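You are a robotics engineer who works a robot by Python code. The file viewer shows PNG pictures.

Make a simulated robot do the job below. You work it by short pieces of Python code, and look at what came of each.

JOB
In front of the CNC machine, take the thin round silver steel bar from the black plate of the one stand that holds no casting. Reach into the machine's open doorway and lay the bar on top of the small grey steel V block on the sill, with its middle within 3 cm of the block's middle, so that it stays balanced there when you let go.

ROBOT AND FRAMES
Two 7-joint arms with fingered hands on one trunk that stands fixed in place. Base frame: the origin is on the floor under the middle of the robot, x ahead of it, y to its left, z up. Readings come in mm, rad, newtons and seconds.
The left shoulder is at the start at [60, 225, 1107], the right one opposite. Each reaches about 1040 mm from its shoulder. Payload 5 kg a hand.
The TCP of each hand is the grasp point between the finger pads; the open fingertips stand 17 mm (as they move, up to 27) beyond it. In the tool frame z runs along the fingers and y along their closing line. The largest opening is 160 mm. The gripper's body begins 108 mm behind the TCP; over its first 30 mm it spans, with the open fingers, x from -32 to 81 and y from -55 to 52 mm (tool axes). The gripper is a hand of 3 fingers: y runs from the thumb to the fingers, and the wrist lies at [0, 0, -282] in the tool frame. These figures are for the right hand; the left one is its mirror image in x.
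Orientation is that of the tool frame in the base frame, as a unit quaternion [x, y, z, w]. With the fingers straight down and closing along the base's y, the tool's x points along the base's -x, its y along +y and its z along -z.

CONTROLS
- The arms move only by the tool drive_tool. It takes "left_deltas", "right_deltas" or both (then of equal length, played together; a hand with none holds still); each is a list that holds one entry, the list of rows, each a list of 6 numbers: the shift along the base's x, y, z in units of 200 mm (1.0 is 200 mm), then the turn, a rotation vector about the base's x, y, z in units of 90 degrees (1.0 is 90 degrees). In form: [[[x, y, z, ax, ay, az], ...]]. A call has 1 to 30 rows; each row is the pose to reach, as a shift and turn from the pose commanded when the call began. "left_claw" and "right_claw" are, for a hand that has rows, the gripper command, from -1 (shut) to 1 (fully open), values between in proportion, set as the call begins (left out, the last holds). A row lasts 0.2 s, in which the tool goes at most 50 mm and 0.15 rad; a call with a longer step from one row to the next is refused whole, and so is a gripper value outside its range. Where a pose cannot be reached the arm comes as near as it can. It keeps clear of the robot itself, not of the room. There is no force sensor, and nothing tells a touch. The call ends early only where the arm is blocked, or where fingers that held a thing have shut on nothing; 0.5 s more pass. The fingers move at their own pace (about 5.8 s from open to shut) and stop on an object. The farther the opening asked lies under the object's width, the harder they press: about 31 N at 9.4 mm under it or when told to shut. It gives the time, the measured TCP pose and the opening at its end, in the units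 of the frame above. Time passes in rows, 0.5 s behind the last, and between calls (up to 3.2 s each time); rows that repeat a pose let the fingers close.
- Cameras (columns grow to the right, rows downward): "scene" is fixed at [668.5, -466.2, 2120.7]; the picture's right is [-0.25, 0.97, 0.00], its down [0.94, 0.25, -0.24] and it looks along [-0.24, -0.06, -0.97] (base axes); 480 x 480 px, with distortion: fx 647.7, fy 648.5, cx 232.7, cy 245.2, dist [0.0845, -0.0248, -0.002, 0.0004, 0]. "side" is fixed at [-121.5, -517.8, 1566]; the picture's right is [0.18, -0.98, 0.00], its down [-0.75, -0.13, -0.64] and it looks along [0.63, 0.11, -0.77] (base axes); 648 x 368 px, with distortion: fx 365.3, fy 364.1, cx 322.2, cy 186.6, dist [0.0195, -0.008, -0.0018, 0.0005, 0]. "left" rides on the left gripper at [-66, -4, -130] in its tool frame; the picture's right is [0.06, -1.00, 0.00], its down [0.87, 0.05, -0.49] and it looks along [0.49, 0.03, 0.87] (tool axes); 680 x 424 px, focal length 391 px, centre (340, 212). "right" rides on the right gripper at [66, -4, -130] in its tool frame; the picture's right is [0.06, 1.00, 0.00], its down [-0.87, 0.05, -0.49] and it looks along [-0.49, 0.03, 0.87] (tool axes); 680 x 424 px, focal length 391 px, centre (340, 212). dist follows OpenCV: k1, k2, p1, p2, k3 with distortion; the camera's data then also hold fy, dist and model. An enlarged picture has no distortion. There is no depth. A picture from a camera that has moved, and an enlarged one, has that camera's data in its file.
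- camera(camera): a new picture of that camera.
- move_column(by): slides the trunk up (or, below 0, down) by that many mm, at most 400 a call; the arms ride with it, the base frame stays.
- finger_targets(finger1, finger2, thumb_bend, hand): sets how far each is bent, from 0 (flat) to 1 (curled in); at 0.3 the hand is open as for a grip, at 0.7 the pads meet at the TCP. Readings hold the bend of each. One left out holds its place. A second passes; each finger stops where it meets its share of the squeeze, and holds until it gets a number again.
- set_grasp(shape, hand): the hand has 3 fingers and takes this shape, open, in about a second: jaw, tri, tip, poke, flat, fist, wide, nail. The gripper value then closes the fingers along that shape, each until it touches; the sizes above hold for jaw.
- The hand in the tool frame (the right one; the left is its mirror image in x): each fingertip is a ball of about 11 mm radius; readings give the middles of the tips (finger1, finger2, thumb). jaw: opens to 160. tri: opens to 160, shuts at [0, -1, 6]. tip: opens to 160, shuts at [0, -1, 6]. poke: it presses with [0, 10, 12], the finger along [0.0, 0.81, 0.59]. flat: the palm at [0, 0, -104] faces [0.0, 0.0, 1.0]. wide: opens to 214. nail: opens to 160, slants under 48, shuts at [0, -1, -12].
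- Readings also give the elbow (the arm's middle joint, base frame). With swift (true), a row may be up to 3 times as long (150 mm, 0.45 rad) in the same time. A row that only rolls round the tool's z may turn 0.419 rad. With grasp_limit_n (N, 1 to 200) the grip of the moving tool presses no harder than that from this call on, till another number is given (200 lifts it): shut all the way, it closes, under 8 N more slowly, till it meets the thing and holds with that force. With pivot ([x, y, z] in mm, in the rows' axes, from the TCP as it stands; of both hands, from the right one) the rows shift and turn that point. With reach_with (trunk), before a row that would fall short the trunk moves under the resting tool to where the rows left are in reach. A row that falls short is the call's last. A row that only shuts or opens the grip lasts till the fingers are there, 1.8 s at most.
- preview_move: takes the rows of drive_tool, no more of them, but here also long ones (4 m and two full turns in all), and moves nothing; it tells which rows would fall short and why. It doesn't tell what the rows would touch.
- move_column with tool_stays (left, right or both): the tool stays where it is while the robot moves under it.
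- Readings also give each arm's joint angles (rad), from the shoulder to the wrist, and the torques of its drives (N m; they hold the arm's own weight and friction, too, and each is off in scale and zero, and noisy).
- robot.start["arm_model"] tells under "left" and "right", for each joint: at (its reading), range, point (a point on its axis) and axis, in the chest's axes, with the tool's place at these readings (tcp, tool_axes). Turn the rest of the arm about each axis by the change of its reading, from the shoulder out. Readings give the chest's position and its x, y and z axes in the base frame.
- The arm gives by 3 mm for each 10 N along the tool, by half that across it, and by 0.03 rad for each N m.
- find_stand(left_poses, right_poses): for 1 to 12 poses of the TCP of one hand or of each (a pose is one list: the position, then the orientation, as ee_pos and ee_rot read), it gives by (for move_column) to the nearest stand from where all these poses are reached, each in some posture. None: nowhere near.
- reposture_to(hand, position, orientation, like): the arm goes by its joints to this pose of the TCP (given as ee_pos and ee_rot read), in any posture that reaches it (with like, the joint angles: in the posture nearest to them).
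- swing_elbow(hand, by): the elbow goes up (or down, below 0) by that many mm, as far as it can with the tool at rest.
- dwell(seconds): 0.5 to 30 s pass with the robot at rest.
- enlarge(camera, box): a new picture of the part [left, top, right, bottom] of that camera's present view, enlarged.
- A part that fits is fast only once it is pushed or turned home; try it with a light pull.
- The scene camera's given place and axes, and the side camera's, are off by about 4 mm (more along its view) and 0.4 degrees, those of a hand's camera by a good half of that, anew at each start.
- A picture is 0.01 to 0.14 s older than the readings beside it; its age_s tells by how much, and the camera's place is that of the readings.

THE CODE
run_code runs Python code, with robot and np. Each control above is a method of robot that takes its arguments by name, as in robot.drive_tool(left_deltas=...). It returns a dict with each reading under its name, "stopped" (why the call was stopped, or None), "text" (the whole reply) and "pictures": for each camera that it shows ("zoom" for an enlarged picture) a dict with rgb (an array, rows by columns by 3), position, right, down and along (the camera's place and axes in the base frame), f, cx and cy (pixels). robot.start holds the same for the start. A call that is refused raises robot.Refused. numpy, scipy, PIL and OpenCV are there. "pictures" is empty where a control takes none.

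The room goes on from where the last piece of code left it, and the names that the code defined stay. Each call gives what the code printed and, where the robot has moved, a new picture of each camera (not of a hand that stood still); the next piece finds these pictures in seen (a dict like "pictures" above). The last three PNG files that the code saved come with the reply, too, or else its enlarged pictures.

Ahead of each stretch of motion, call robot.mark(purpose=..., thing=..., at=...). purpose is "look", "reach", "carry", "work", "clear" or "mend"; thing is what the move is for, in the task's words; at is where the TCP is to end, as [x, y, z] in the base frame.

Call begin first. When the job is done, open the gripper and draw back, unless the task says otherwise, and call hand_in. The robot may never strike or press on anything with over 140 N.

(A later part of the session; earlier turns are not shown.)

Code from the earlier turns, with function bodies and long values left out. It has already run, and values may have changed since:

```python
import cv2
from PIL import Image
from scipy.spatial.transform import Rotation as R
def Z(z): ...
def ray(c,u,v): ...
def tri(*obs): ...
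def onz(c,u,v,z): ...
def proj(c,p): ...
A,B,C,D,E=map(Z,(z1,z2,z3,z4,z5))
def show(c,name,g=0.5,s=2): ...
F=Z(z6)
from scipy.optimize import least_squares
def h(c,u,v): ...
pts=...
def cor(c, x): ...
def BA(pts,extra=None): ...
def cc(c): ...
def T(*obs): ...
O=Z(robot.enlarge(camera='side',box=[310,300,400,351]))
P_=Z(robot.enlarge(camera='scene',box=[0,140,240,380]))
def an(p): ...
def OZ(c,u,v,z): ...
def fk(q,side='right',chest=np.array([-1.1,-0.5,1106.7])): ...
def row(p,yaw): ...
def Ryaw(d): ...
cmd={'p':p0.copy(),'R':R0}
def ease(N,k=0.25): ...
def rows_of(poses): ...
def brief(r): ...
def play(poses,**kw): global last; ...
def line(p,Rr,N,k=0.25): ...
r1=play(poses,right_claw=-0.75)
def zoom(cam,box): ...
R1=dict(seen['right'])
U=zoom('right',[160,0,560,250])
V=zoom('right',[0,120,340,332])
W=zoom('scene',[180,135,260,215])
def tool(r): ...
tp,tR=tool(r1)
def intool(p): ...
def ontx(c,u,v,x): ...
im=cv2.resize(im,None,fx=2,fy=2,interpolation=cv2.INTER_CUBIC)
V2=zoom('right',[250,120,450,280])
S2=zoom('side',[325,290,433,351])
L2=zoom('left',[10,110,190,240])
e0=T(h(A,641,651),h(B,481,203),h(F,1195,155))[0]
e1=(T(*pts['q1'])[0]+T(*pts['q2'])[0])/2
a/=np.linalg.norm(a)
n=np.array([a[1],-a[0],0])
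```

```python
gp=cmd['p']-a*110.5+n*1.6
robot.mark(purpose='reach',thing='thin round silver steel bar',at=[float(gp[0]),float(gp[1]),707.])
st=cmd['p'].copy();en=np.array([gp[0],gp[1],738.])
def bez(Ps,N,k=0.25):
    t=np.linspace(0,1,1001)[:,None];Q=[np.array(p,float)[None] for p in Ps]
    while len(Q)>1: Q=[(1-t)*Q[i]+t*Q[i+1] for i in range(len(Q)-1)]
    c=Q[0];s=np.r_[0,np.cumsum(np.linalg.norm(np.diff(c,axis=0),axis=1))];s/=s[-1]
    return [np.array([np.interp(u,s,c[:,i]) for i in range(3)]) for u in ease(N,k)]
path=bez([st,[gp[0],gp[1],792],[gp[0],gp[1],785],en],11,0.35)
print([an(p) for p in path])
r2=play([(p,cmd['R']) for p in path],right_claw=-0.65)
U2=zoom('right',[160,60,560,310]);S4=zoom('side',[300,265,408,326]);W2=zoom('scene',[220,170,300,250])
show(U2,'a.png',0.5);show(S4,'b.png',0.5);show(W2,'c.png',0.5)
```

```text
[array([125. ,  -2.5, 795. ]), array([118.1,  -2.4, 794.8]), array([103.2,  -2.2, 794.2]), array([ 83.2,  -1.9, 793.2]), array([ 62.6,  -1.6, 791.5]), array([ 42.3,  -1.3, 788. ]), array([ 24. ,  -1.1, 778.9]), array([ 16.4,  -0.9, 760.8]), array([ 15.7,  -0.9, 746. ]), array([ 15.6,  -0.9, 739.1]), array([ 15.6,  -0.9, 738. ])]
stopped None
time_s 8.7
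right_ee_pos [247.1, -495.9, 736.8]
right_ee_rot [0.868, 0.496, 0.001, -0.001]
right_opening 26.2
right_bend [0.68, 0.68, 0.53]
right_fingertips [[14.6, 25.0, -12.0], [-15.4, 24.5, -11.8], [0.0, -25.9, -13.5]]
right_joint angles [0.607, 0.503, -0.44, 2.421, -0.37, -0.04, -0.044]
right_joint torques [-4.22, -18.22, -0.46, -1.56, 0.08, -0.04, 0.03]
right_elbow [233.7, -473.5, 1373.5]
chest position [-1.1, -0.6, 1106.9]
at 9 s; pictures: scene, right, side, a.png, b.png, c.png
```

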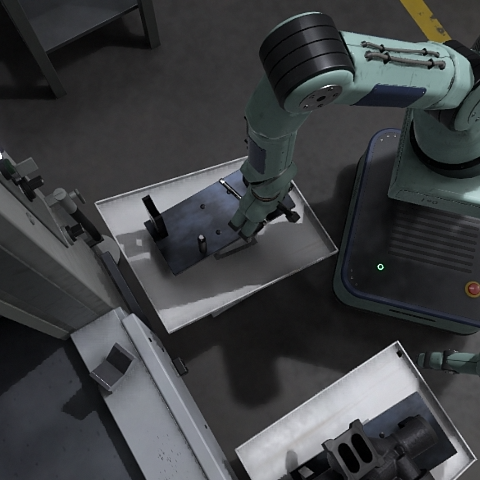

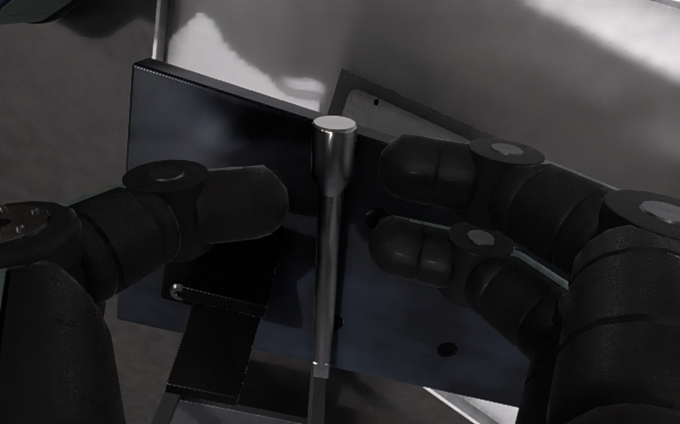

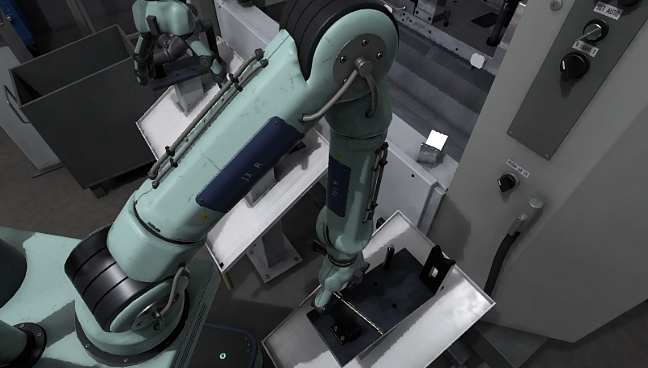

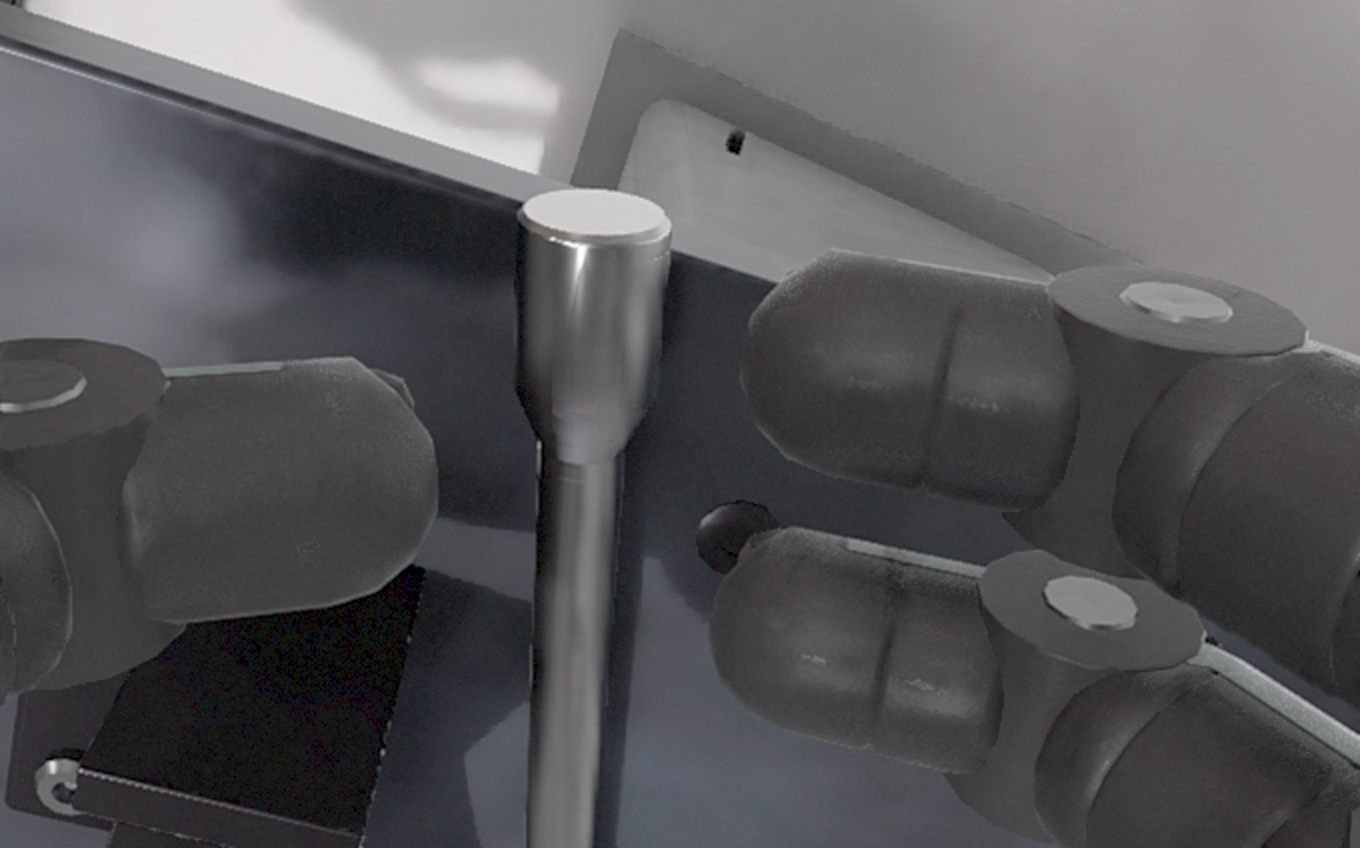

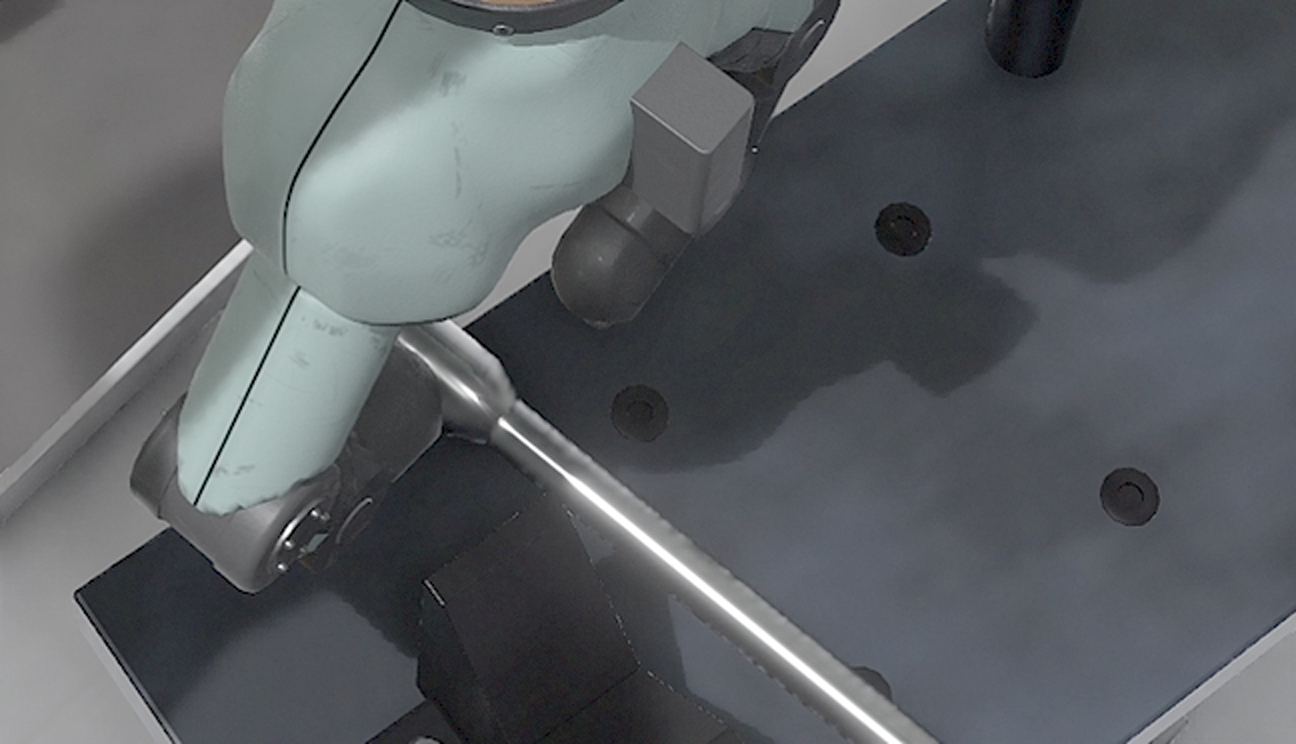

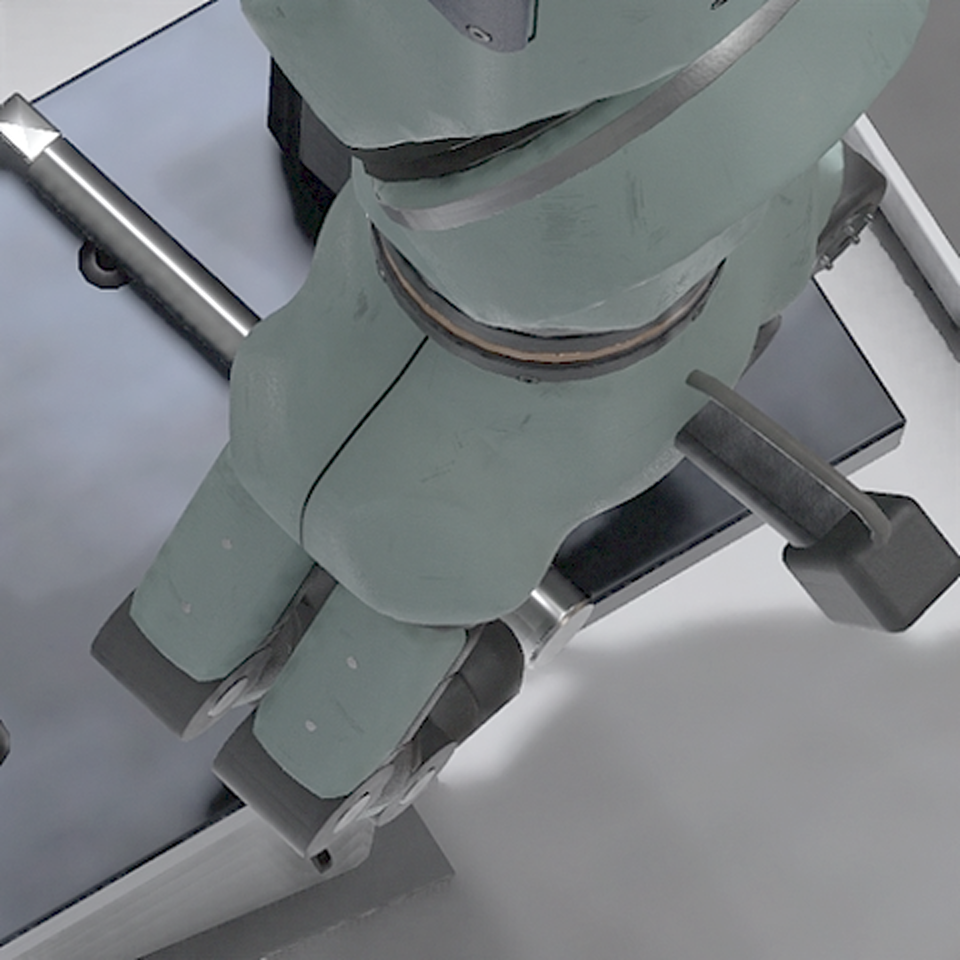

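```python
R2=dict(seen['right']);R2['cam']='right'
Pw={k:T(*v)[0] for k,v in pts.items()}
obs=[(U2,596/2,213/2,e0),(U2,738/2,537/2,Pw['h1']),(R2,447.5,349.5,Pw['h3']),(R2,134,65,Pw['pc']),(R2,313.5,365,Pw['q1']),(R2,329,366,Pw['q2'])]
obs=obs[:4]+[(U2,78/2,770/2,onz(cc(O),370/2,189/2,760.7)),(U2,364/2,832/2,onz(cc(O),518/2,84/2,760.7))]
def rs(x): return np.concatenate([(proj(cor(cc(c),x),P)-[u,v])*np.linalg.norm(P-c['position'])/c['f'] for c,u,v,P in obs]+[x[:3]/0.01])
s=least_squares(rs,np.zeros(6));print(np.degrees(s.x[:3]),s.x[3:],s.fun)
U2c=cor(cc(U2),s.x)
f2=tri((U2c,805/2,635/2),(cc(S4),606/2,268/2));print('f2',f2,an(f2[0]))
j1=tri((U2c,1177/2,299/2),(cc(W2),418/2,787/2));print('j1',j1,an(j1[0]))
tp,tR=tool(r2)
for t in r2['right_fingertips']: print(an(tp+tR.apply(t)))
print('cam',an(U2c['position']),an(U2['position']),an(tp+tR.apply([66,-4,-130])), an(tp),an(cmd['p']))
```

```text
[ 0. -0.  0.] [ 0.1  1.  -0.1] [-0.5  0.1  0.1  0.3  0.  -0.  -0.1 -0.3  0.7 -0.1 -0.3  0.2  0.1 -0.
  0. ]
f2 (array([ 260.6, -522.7,  751.6]), array([0.3, 0.3])) [ 32.9 -24.8 751.6]
j1 (array([ 303. , -499.8,  759.1]), array([0.1, 0.1])) [ -8.3 -49.9 759.1]
[  2.1 -24.7 748.8]
[ 32.1 -24.1 748.5]
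[ 16.6  26.2 750.3]
cam [-44.7   0.2 866.1] [-47.6   3.3 867.5] [-49.    4.2 867. ] [ 16.6   0.3 736.8] [ 15.6  -0.9 738. ]
at 9 s; pictures: none, as the robot has not moved
```

```python
tg=cmd['p']+a*1.2-n*0.4;tg[2]=705.5
r3=play(line(tg,cmd['R'],6,0.4))
r4=play([(cmd['p'],cmd['R'])]*2,right_claw=-1,grasp_limit_n=25)
U3=zoom('right',[160,90,560,340]);S5=zoom('side',[300,275,408,336])
show(U3,'a.png',0.5);show(S5,'b.png',0.5)
```

```text
stopped None
time_s 10.1
right_ee_pos [248.2, -497.8, 705.4]
right_ee_rot [0.868, 0.496, 0.001, -0.001]
right_opening 26.2
right_bend [0.68, 0.68, 0.53]
right_fingertips [[14.6, 25.0, -12.0], [-15.4, 24.5, -11.8], [0.0, -25.9, -13.5]]
right_joint angles [0.641, 0.6, -0.422, 2.389, -0.344, -0.119, -0.021]
right_joint torques [-4.24, -18.67, -0.45, -0.12, 0.06, -0.06, 0.01]
right_elbow [257.0, -488.0, 1344.4]
chest position [-1.0, -0.6, 1106.9]
stopped None
time_s 12.0
right_ee_pos [247.9, -497.6, 705.7]
right_ee_rot [0.868, 0.496, 0.002, -0.001]
right_opening 9.7
right_bend [0.72, 0.74, 0.58]
right_fingertips [[14.7, 15.9, -12.6], [-15.3, 12.9, -11.1], [0.3, -16.4, -14.1]]
right_joint angles [0.641, 0.6, -0.422, 2.391, -0.344, -0.12, -0.021]
right_joint torques [-4.41, -19.64, 0.16, -0.84, -0.08, 0.1, -0.05]
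right_elbow [257.0, -488.0, 1344.4]
chest position [-1.1, -0.6, 1106.9]
at 12 s; pictures: scene, right, side, a.png, b.png
```

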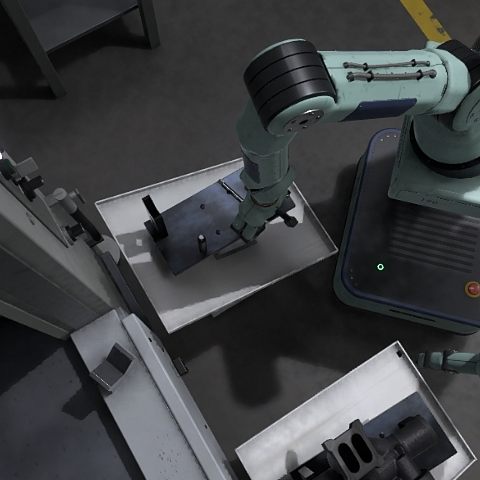

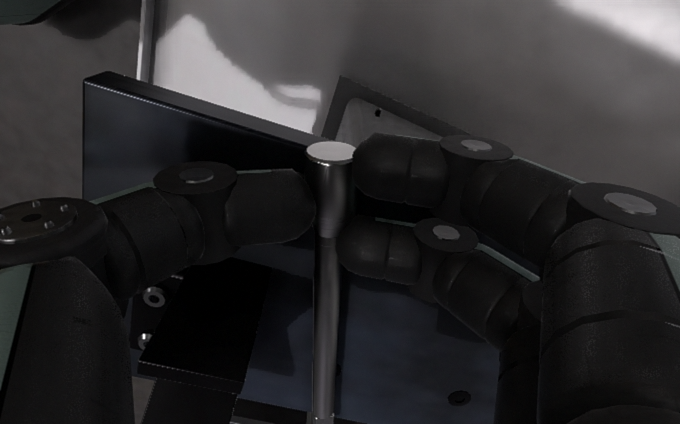

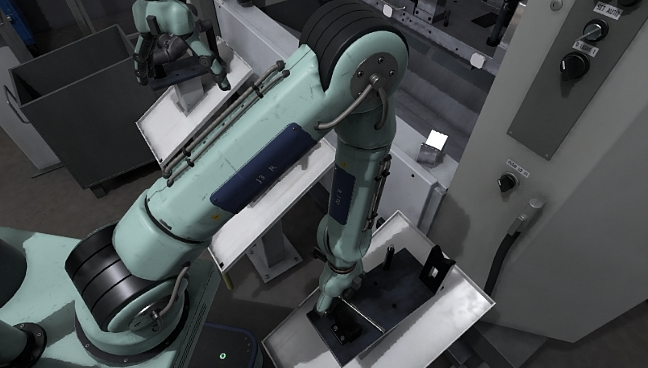

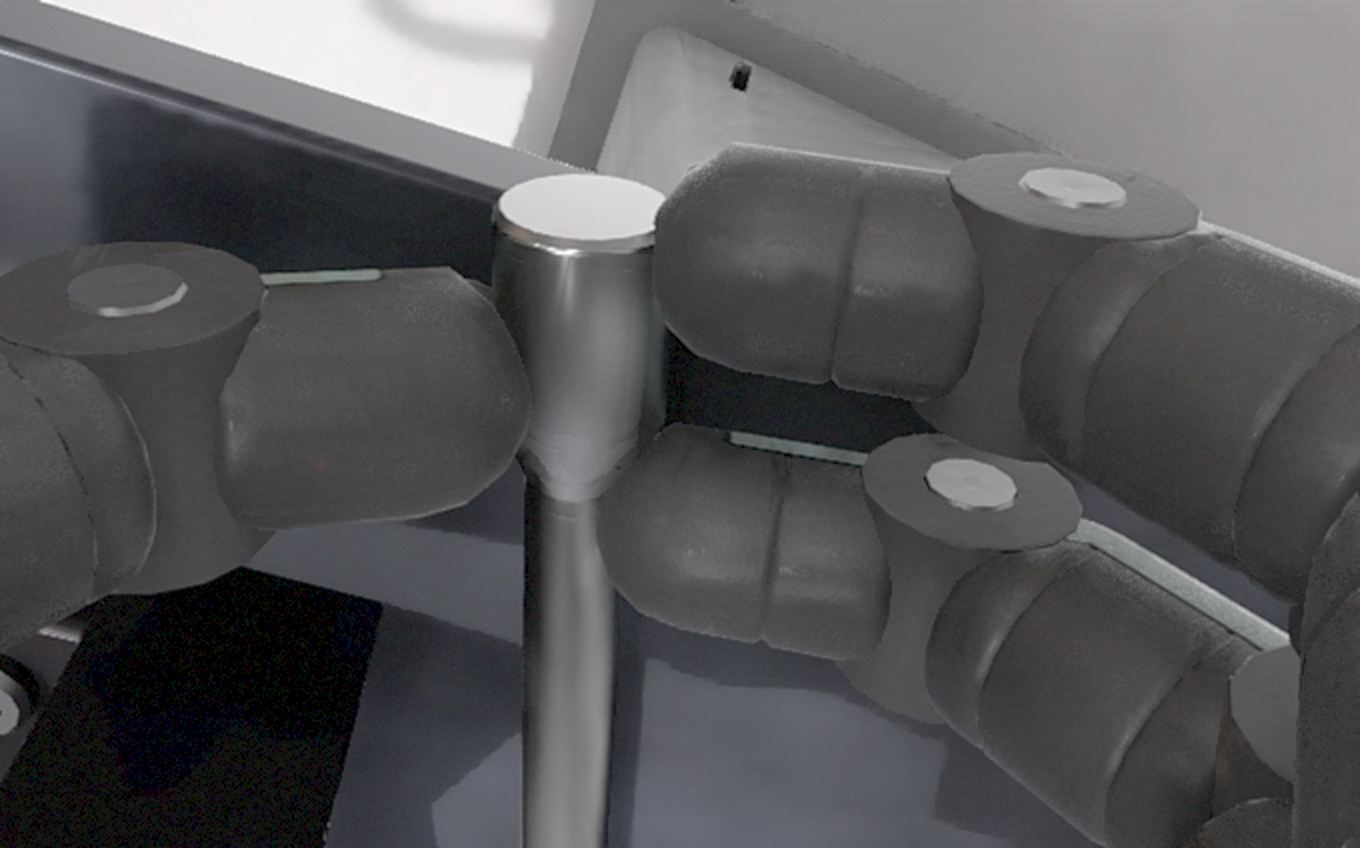

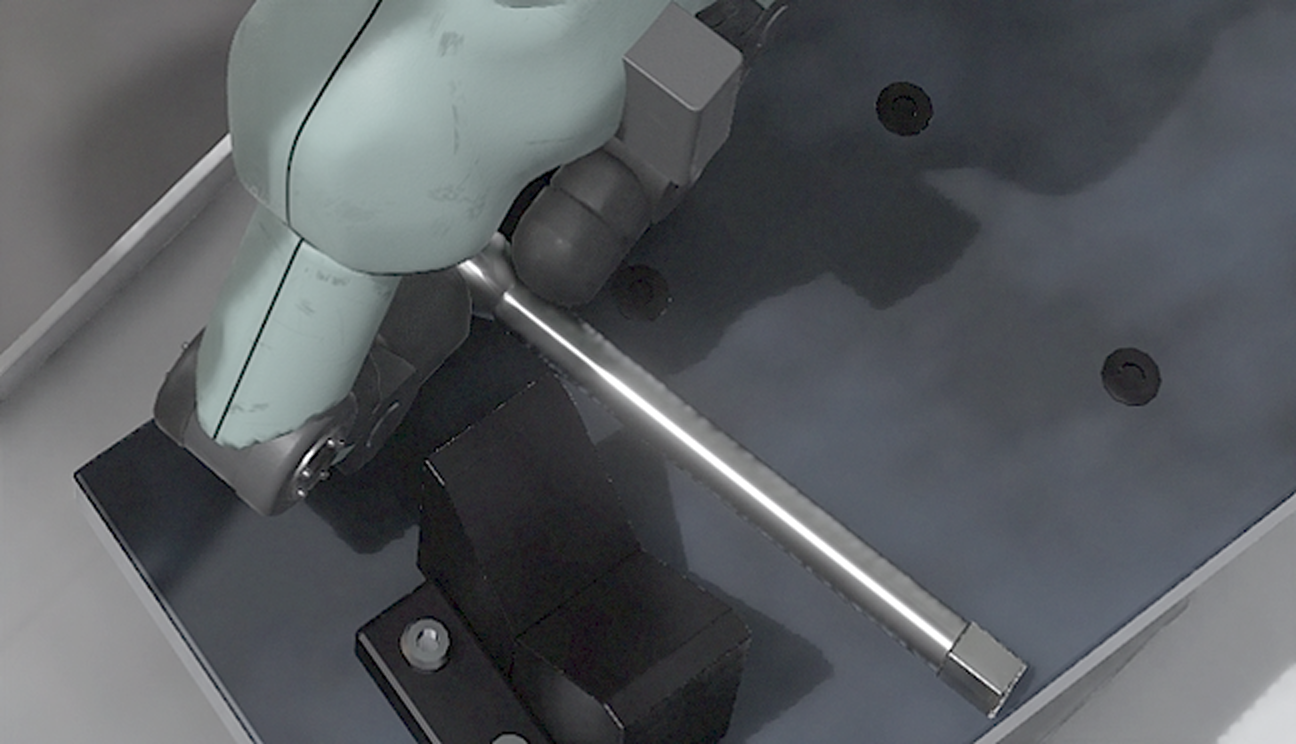

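```python
robot.mark(purpose='carry',thing='thin round silver steel bar',at=[667.,-641.,870.])
tg=cmd['p'].copy();tg[2]+=35
r5=play(line(tg,cmd['R'],7,0.35))
U4=zoom('right',[160,90,560,340]);S6=zoom('side',[300,275,408,336]);W3=zoom('scene',[205,160,285,240])
show(U4,'a.png',0.5);show(S6,'b.png',0.5);show(W3,'c.png',0.5)
```

```text
stopped None
time_s 13.9
right_ee_pos [249.1, -497.5, 738.0]
right_ee_rot [0.868, 0.496, 0.002, -0.001]
right_opening 9.4
right_bend [0.72, 0.74, 0.58]
right_fingertips [[14.7, 15.9, -12.6], [-15.3, 12.9, -11.1], [0.3, -16.4, -14.1]]
right_joint angles [0.609, 0.496, -0.435, 2.417, -0.37, -0.026, -0.049]
right_joint torques [-3.91, -18.85, 0.16, -1.14, -0.11, 0.13, -0.07]
right_elbow [234.4, -470.1, 1378.6]
chest position [-1.1, -0.6, 1106.9]
at 14 s; pictures: scene, right, side, a.png, b.png, c.png
```

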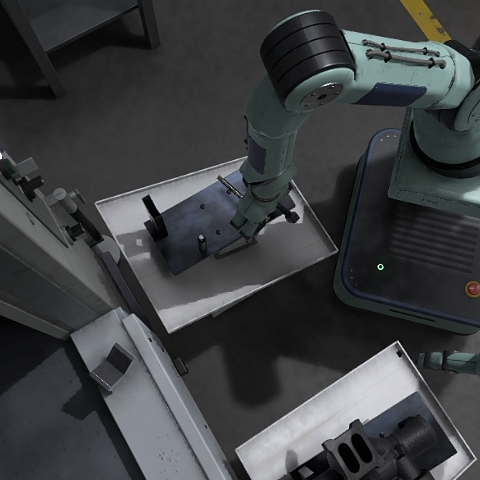

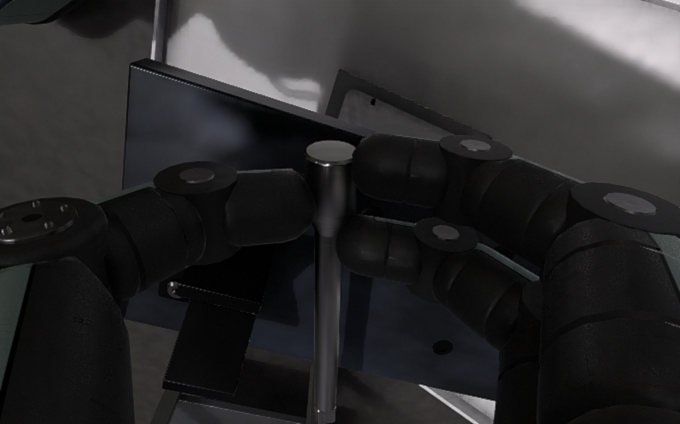

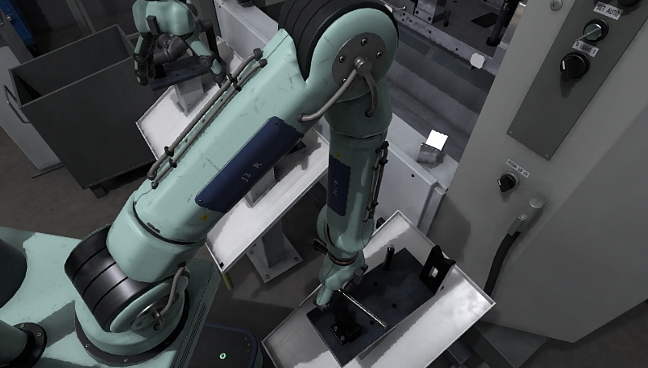

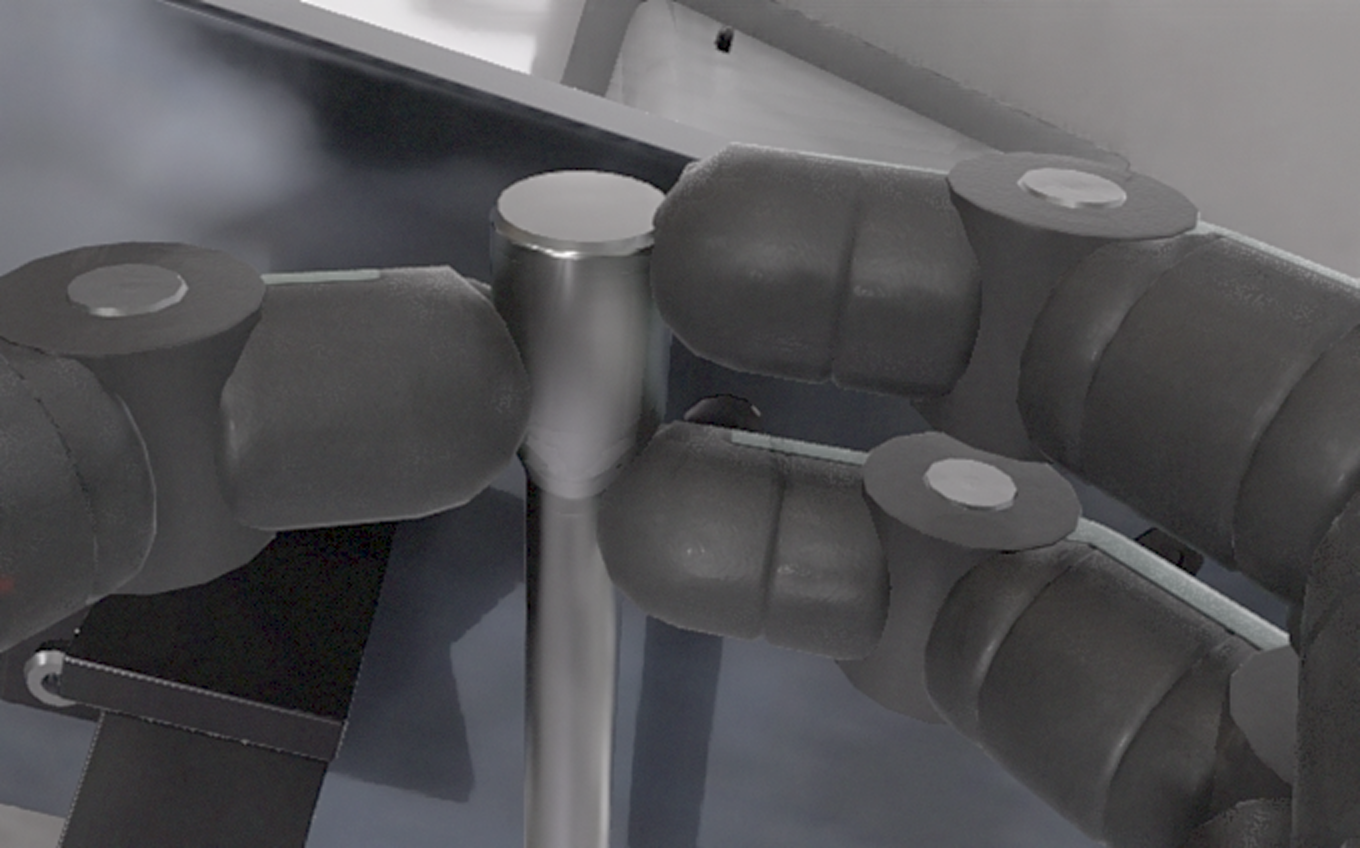

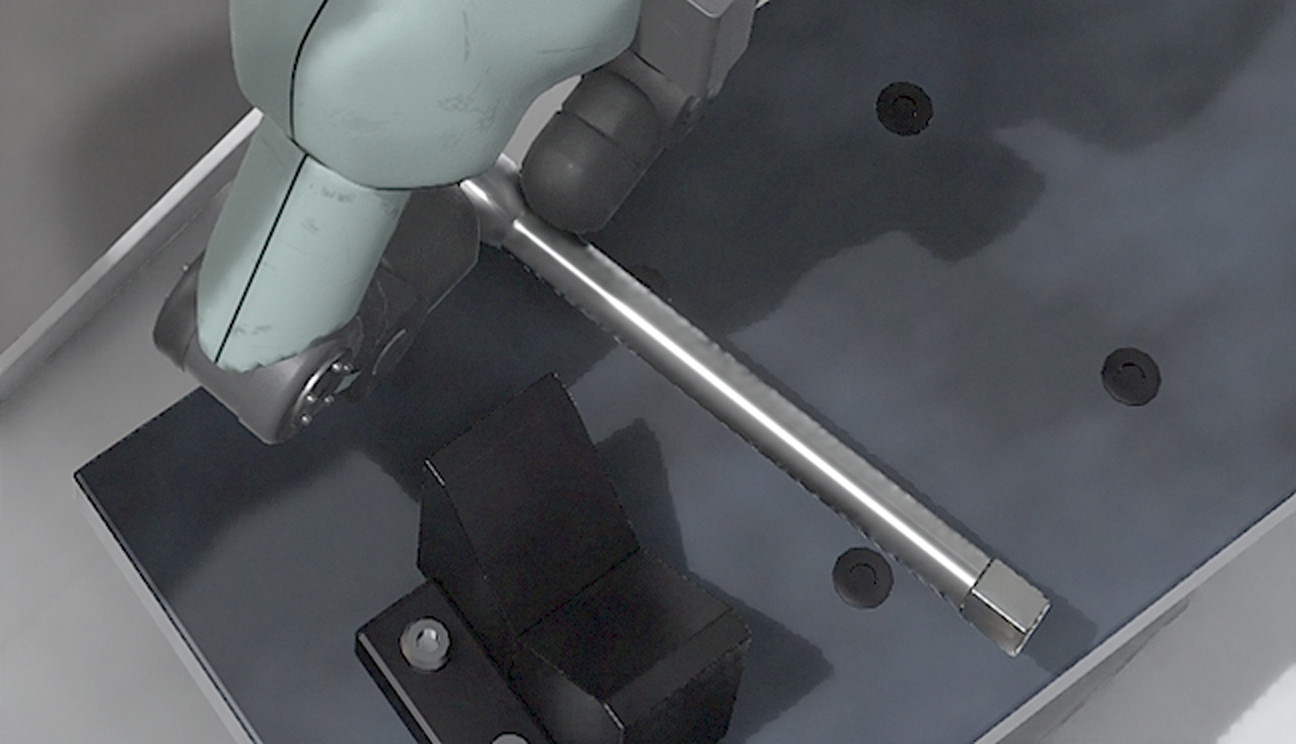

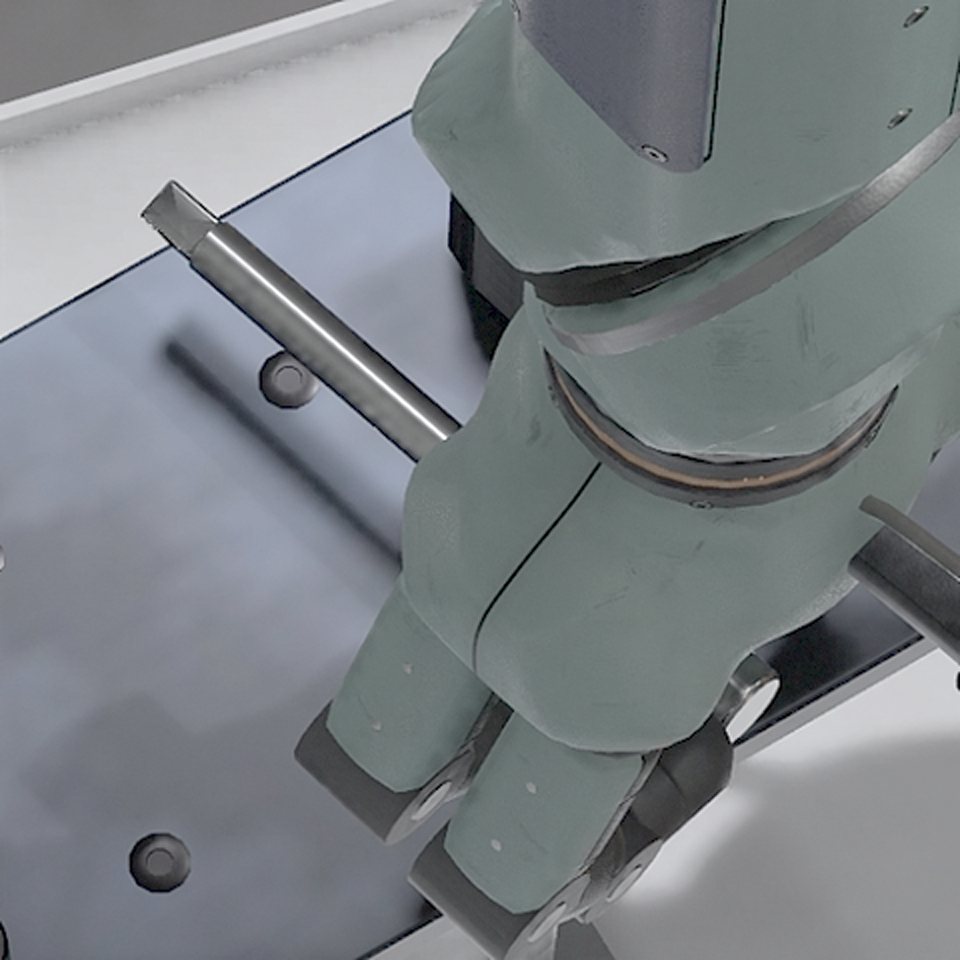

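```python
qa=T(h(W3,173,181),h(S6,1035,626));qb=T(h(W3,142,213),h(S6,1049,600));print(qa,qb)
sh=T(h(W3,206,243),h(S6,977,586));print('shaft end',sh)
def axis_from(l1,l2):
    ns=[];ds=[]
    for c,pa,pb in (l1,l2):
        o,d1=ray(cc(c),pa[0]/2,pa[1]/2);_,d2=ray(cc(c),pb[0]/2,pb[1]/2);m=np.cross(d1,d2);m/=np.linalg.norm(m);ns.append(m);ds.append(m@o)
    d=np.cross(*ns);return d/np.linalg.norm(d)
tp,tR=tool(r5)
print('thick',T(h(W3,752,708),h(U4,583,207)),'neck',T(h(S6,516,226),h(U4,573,480)))
bc=(Pw['b6']+Pw['b7']+Pw['b3']+Pw['b4'])/4;gd=Pw['b2']-Pw['b1']+Pw['b4']-Pw['b3']+Pw['b7']-Pw['b6'];gd[2]=0;print(np.linalg.norm(gd)/3);gd/=np.linalg.norm(gd);gn=np.array([gd[1],-gd[0],0])
print(bc,gd.tolist(),np.degrees(np.arctan2(gd[1],gd[0])))
def inb(p): return np.array([(p-bc)@gd,(p-bc)@gn,p[2]])
for uv in [(310,280),(202,190)]:
    o,d=ray(cc(C),*uv)
    print([inb(o+d*(z-o[2])/d[2]) for z in (866,869,872,875,878)])
fr0=OZ(P_,453,677,835);fr1=OZ(P_,280,777,835);print(fr0,fr1)
def segd(p,a0,b0):
    p,a0,b0=p[:2],a0[:2],b0[:2];t=np.clip((p-a0)@(b0-a0)/((b0-a0)@(b0-a0)),0,1);return np.linalg.norm(p-a0-t*(b0-a0))
```

```text
(array([ 183. , -611.4,  748.5]), array([0.9, 0.9])) (array([ 189.5, -614.9,  745.3]), array([0., 0.]))
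shaft end (array([ 191.1, -602.1,  741.8]), array([0.1, 0.1]))
thick (array([ 256.9, -481.6,  748.8]), array([0.4, 0.4])) neck (array([ 242.3, -507.6,  750. ]), array([0., 0.]))
44.91870691512127
[ 648.1 -693.2  901.9] [0.40914691898447425, 0.9124685192846448, 0.0] 65.84874315468493
[array([ 21.4,   0.3, 866. ]), array([ 21.9,   0.2, 869. ]), array([ 22.4,  -0. , 872. ]), array([ 22.9,  -0.2, 875. ]), array([ 23.3,  -0.4, 878. ])]
[array([-23.7,   0.2, 866. ]), array([-23.1,   0.1, 869. ]), array([-22.5,  -0.1, 872. ]), array([-21.9,  -0.3, 875. ]), array([-21.3,  -0.5, 878. ])]
[ 539.5 -734.1  835. ] [ 607.9 -802.5  835. ]
at 14 s; pictures: none, as the robot has not moved
```

```python
b0=np.array([256.9,-481.6,749.3]);bd=b0-sh[0];bd/=np.linalg.norm(bd)
def rot_between(u,v):
    w=np.cross(u,v);return R.from_rotvec(w/np.linalg.norm(w)*np.arctan2(np.linalg.norm(w),u@v))
dR=rot_between(bd,gd);print(np.degrees(dR.as_rotvec()))
bt=bc+gd*75;bt[2]=879.1+42
hov=bt+dR.apply(cmd['p']-b0);print(hov)
st=cmd['p'].copy()
N=28
path=bez([st,st+[5,0,190],[380,-450,975],[680,-480,975],[hov[0]+5,hov[1]+10,985],hov],N,0.3)
poses=[(p,R.from_rotvec(dR.as_rotvec()*s)*cmd['R']) for p,s in zip(path,ease(N,0.3))]
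tipl=cmd['R'].inv().apply(b0-bd*149-cmd['p'])
prev=st
for p,Rr in poses:
    t=p+Rr.apply(tipl);print(p,t,round(np.linalg.norm(p-prev)),round(segd(t,fr0,fr1)),round(segd(p,fr0,fr1)));prev=p
print(robot.preview_move(right_deltas=[rows_of(poses+[(hov-[0,0,45],poses[-1][1])])])['text'])
```

```text
[-2.9  1.3  4.5]
[ 671.4 -641.1  913.3]
[ 248.5 -496.9  740.9] [ 185.6 -612.2  741.5] 0 374 375
[ 248.5 -496.9  743.4] [ 185.7 -612.2  744.1] 3 374 375
[ 248.8 -496.9  750.1] [ 186.1 -612.2  750.8] 7 374 375
[ 249.7 -496.7  762. ] [ 187.2 -612.1  763. ] 12 373 375
[ 252.  -496.1  779.8] [ 189.7 -611.7  780.9] 18 371 373
[ 257.  -494.9  802.9] [ 195.  -610.6  804.3] 24 366 370
[ 266.5 -492.8  829.4] [ 205.  -608.7  831.1] 28 357 364
[ 282.  -490.   856.3] [ 220.9 -606.2  858.4] 31 343 355
[ 303.  -487.3  880.5] [ 242.3 -603.7  882.9] 32 325 342
[ 328.  -485.3  900.7] [ 267.8 -601.9  903.4] 32 302 327
[ 355.7 -484.4  917. ] [ 296.  -601.3  920.2] 32 277 310
[ 385.1 -484.9  930.1] [ 325.9 -602.   933.7] 32 251 293
[ 415.5 -486.9  940.7] [ 356.7 -604.2  944.5] 32 224 277
[ 446.3 -490.5  949.1] [ 388.1 -608.1  953.3] 32 197 261
[ 477.4 -495.9  955.7] [ 419.6 -613.7  960.3] 32 170 246
[ 508.3 -503.3  960.8] [ 451.  -621.3  965.8] 32 143 233
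[ 538.9 -512.8  964.5] [ 482.  -631.   969.8] 32 118 221
[ 568.7 -524.7  966.8] [ 512.3 -643.1  972.5] 32 95 211
[ 597.3 -539.5  967.6] [ 541.4 -658.1  973.7] 32 76 203
[ 623.8 -557.6  966.4] [ 568.4 -676.4  972.9] 32 65 196
[ 646.3 -578.8  962.7] [ 591.4 -697.8  969.5] 31 62 189
[ 662.1 -601.   955.6] [ 607.6 -720.2  962.7] 28 58 181
[ 670.1 -620.3  945. ] [ 615.9 -739.7  952.4] 23 50 173
[ 672.2 -633.   932.8] [ 618.3 -752.5  940.4] 18 43 165
[ 672.  -638.8  922.4] [ 618.3 -758.3  930.1] 12 39 161
[ 671.6 -640.6  916.1] [ 617.9 -760.2  923.9] 7 37 159
[ 671.4 -641.1  913.6] [ 617.8 -760.6  921.5] 3 37 159
[ 671.4 -641.1  913.3] [ 617.8 -760.7  921.1] 0 37 159
every row is in reach
right fingertips at the last pose, as now bent (base frame): [[692.0, -635.0, 879.0], [676.0, -661.0, 881.0], [656.0, -634.0, 882.0]]
at 14 s; pictures: scene, side
```

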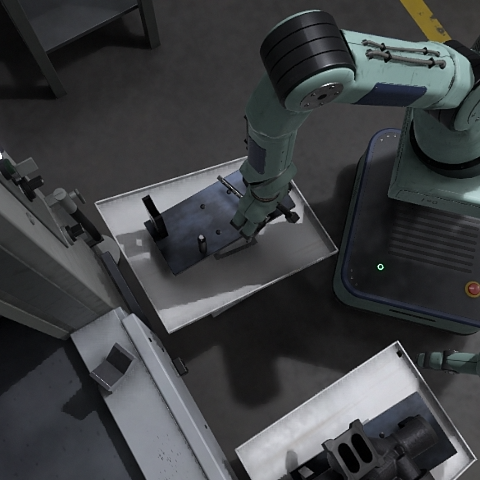

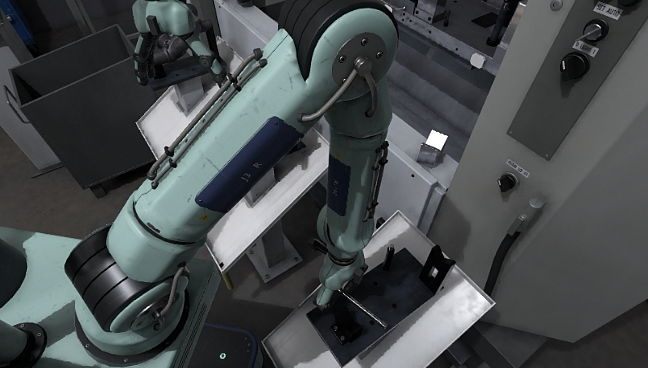

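```python
r6=play(poses)
U5=zoom('right',[140,130,612,424]);S7=zoom('side',[380,105,488,166]);W4=zoom('scene',[55,315,175,435])
show(U5,'a.png',0.6);show(S7,'b.png',0.7);show(W4,'c.png',0.6)
```

```text
stopped None
time_s 19.7
right_ee_pos [671.1, -643.1, 912.9]
right_ee_rot [0.848, 0.53, -0.023, 0.015]
right_opening 8.8
right_bend [0.73, 0.73, 0.58]
right_fingertips [[14.9, 14.5, -11.7], [-15.3, 12.9, -11.1], [0.3, -16.4, -14.1]]
right_joint angles [0.414, 0.99, -0.344, 0.625, -0.541, 1.611, -0.592]
right_joint torques [-10.38, -32.29, 0.03, -9.48, -0.04, -0.07, -0.02]
right_elbow [381.4, -437.6, 1230.2]
chest position [-1.1, -0.7, 1106.6]
at 20 s; pictures: scene, right, side, a.png, b.png, c.png
```

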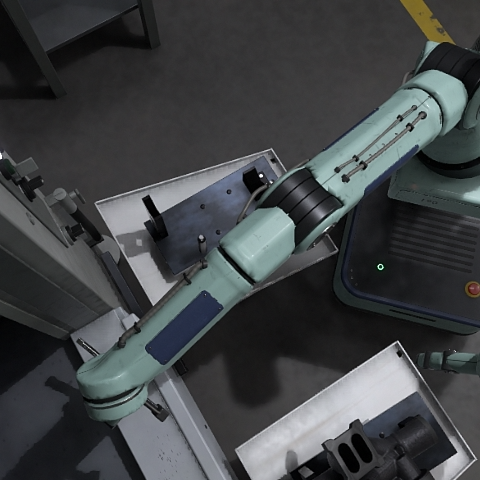

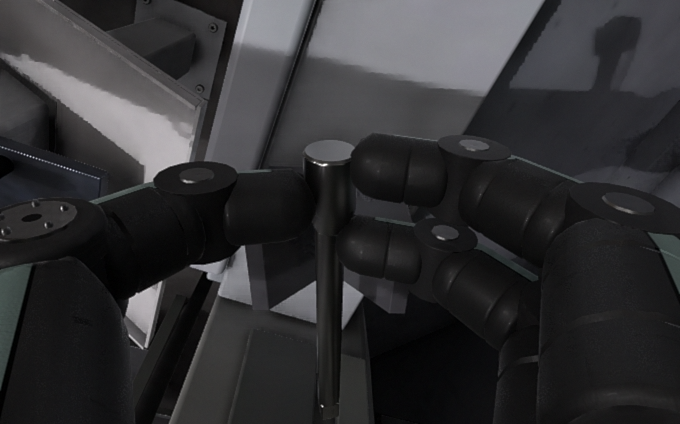

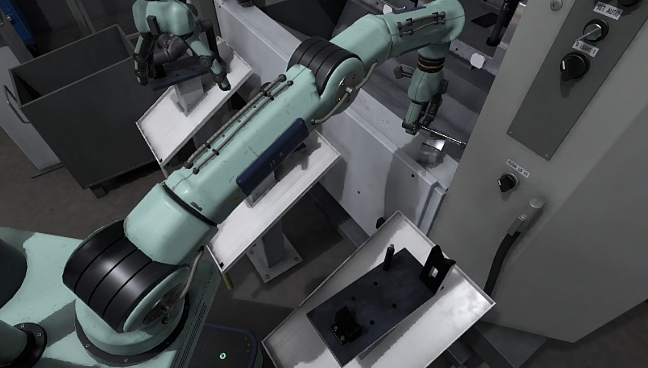

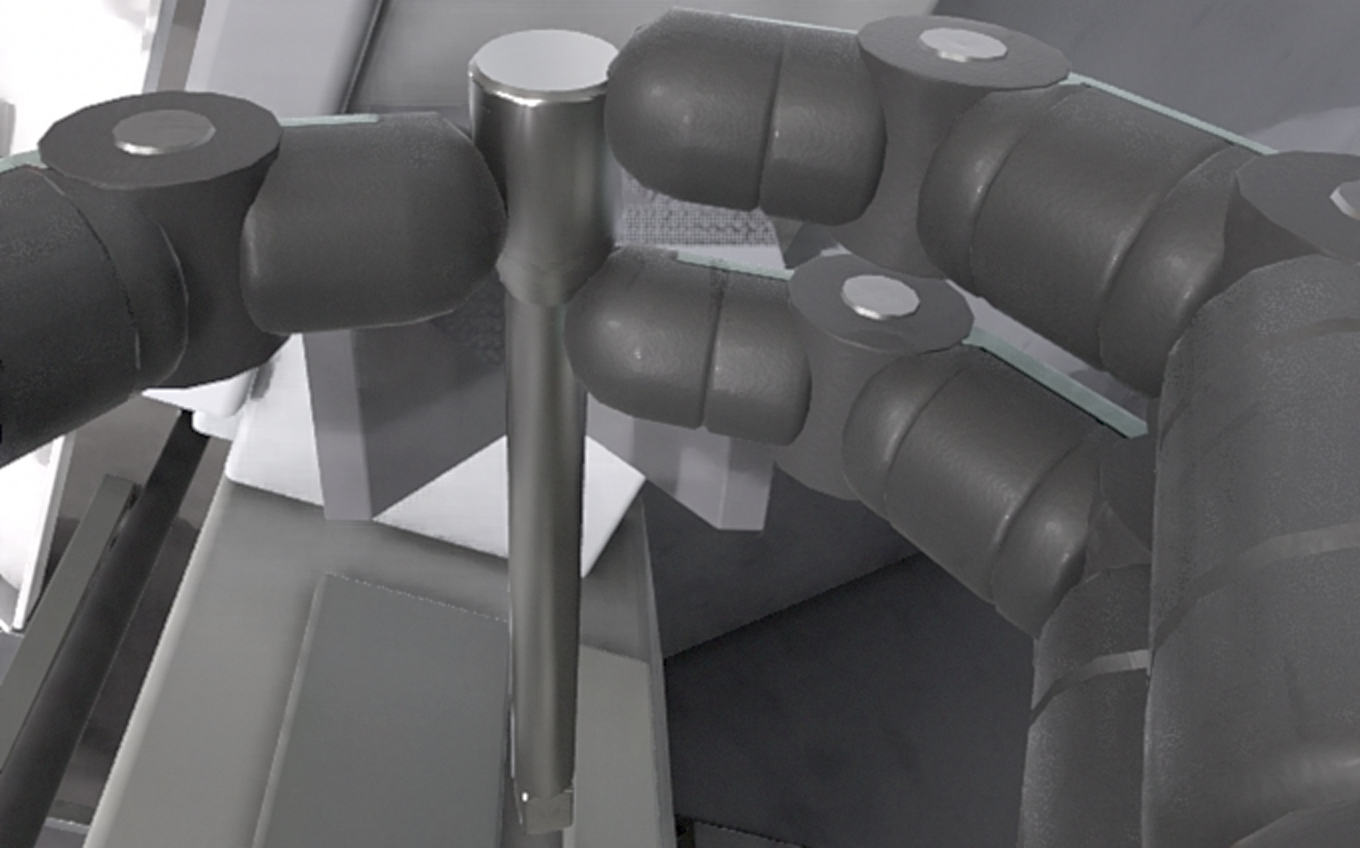

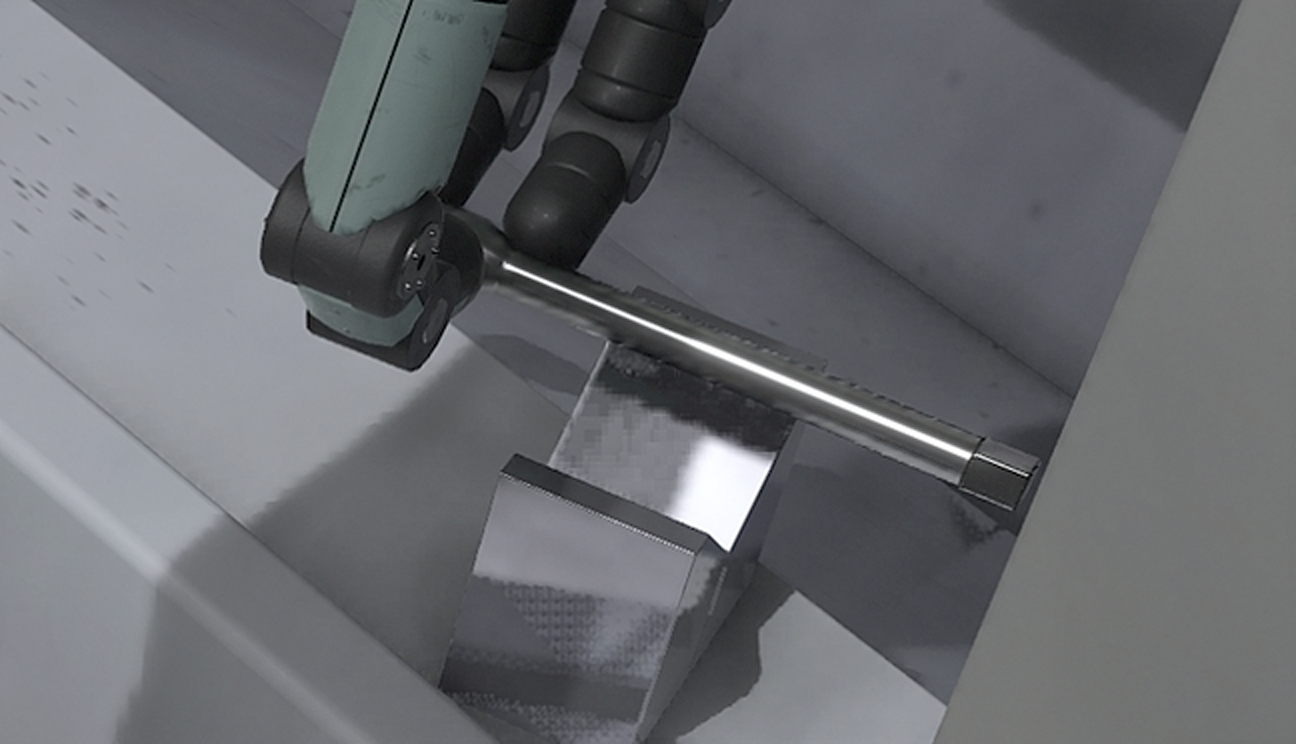

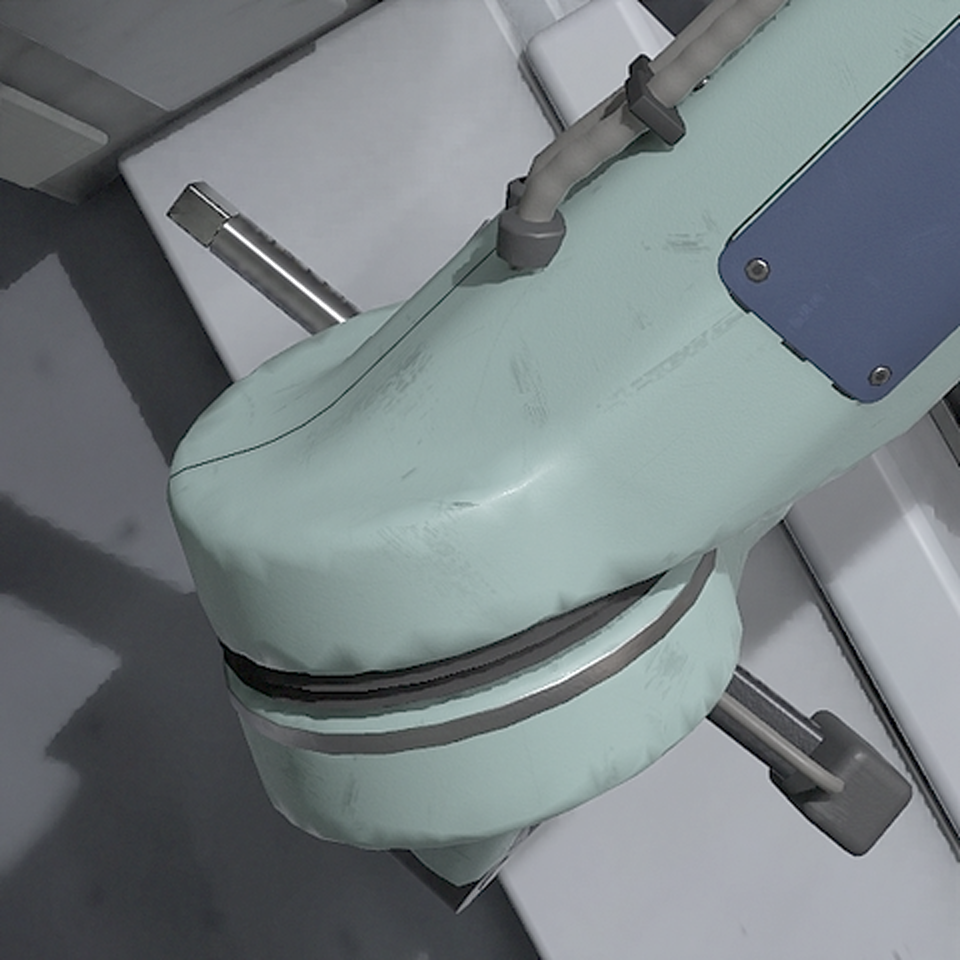

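```python
b8=Pw['b3']+gn*7.5
obs=[(U5,326/2,519/2,Pw['b1']),(U5,372/2,520/2,Pw['b6']),(U5,718/2,529/2,Pw['b3']),(U5,763/2,530/2,b8)]
def rs(x): return np.concatenate([(proj(cor(cc(c),x),P)-[u,v])*np.linalg.norm(P-c['position'])/c['f']/0.3 for c,u,v,P in obs]+[x[:3]/0.003,x[3:]/3])
s=least_squares(rs,np.zeros(6));print(np.degrees(s.x[:3]),s.x[3:],s.fun)
U5c=cor(cc(U5),s.x)
se=tri((cc(W4),224/2,231/2),(cc(S7),972/2,461/2));print('shaft end',inb(se[0]),se[1],proj(U5c,se[0])*2)
nk=tri((U5c,545/2,288/2),(cc(S7),503/2,268/2));print('neck',inb(nk[0]),nk[1],np.linalg.norm(nk[0]-se[0]))
f2=tri((U5c,645/2,338/2),(cc(S7),549/2,224/2));print('f2',inb(f2[0]),f2[1])
bd=nk[0]-se[0];bd/=np.linalg.norm(bd);print(np.degrees(np.arcsin(bd@gn)),np.degrees(np.arcsin(bd[2])))
b0=se[0]+bd*137.7;print('thick end',inb(b0),proj(U5c,b0)*2)
tp,tR=tool(r6)
for t in r6['right_fingertips']: print(inb(tp+tR.apply(t)))
o,d=ray(cc(S7),651/2,156/2)
for w in (37,40,43): 
    t=(w-(o-bc)@gn)/(d@gn);print('cap',inb(o+t*d))
```

```text
[-0.  -0.  -0.1] [0.6 0.2 0.1] [ 0.8  1.3 -1.  -0.4  0.6 -0.4 -0.4 -0.4 -0.  -0.1 -0.7  0.2  0.1  0. ]
shaft end [-64.2   0.9 921.7] [0. 0.] [544.3 772.5]
neck [ 43.5  -0.4 924.4] [0.4 0.4] 107.77794492874227
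f2 [ 39.8  12.2 929.8] [0. 0.]
-0.7226306562832612 1.4133430587807978
thick end [ 73.4  -0.8 925.1] [542.8  65.3]
[ 70.2  15.5 923.8]
[ 40.   12.9 924.8]
[ 56.7 -15.8 926.9]
cap [ 28.1  37.  937.6]
cap [ 28.8  40.  935.3]
cap [ 29.5  43.  933. ]
at 20 s; pictures: none, as the robot has not moved
```

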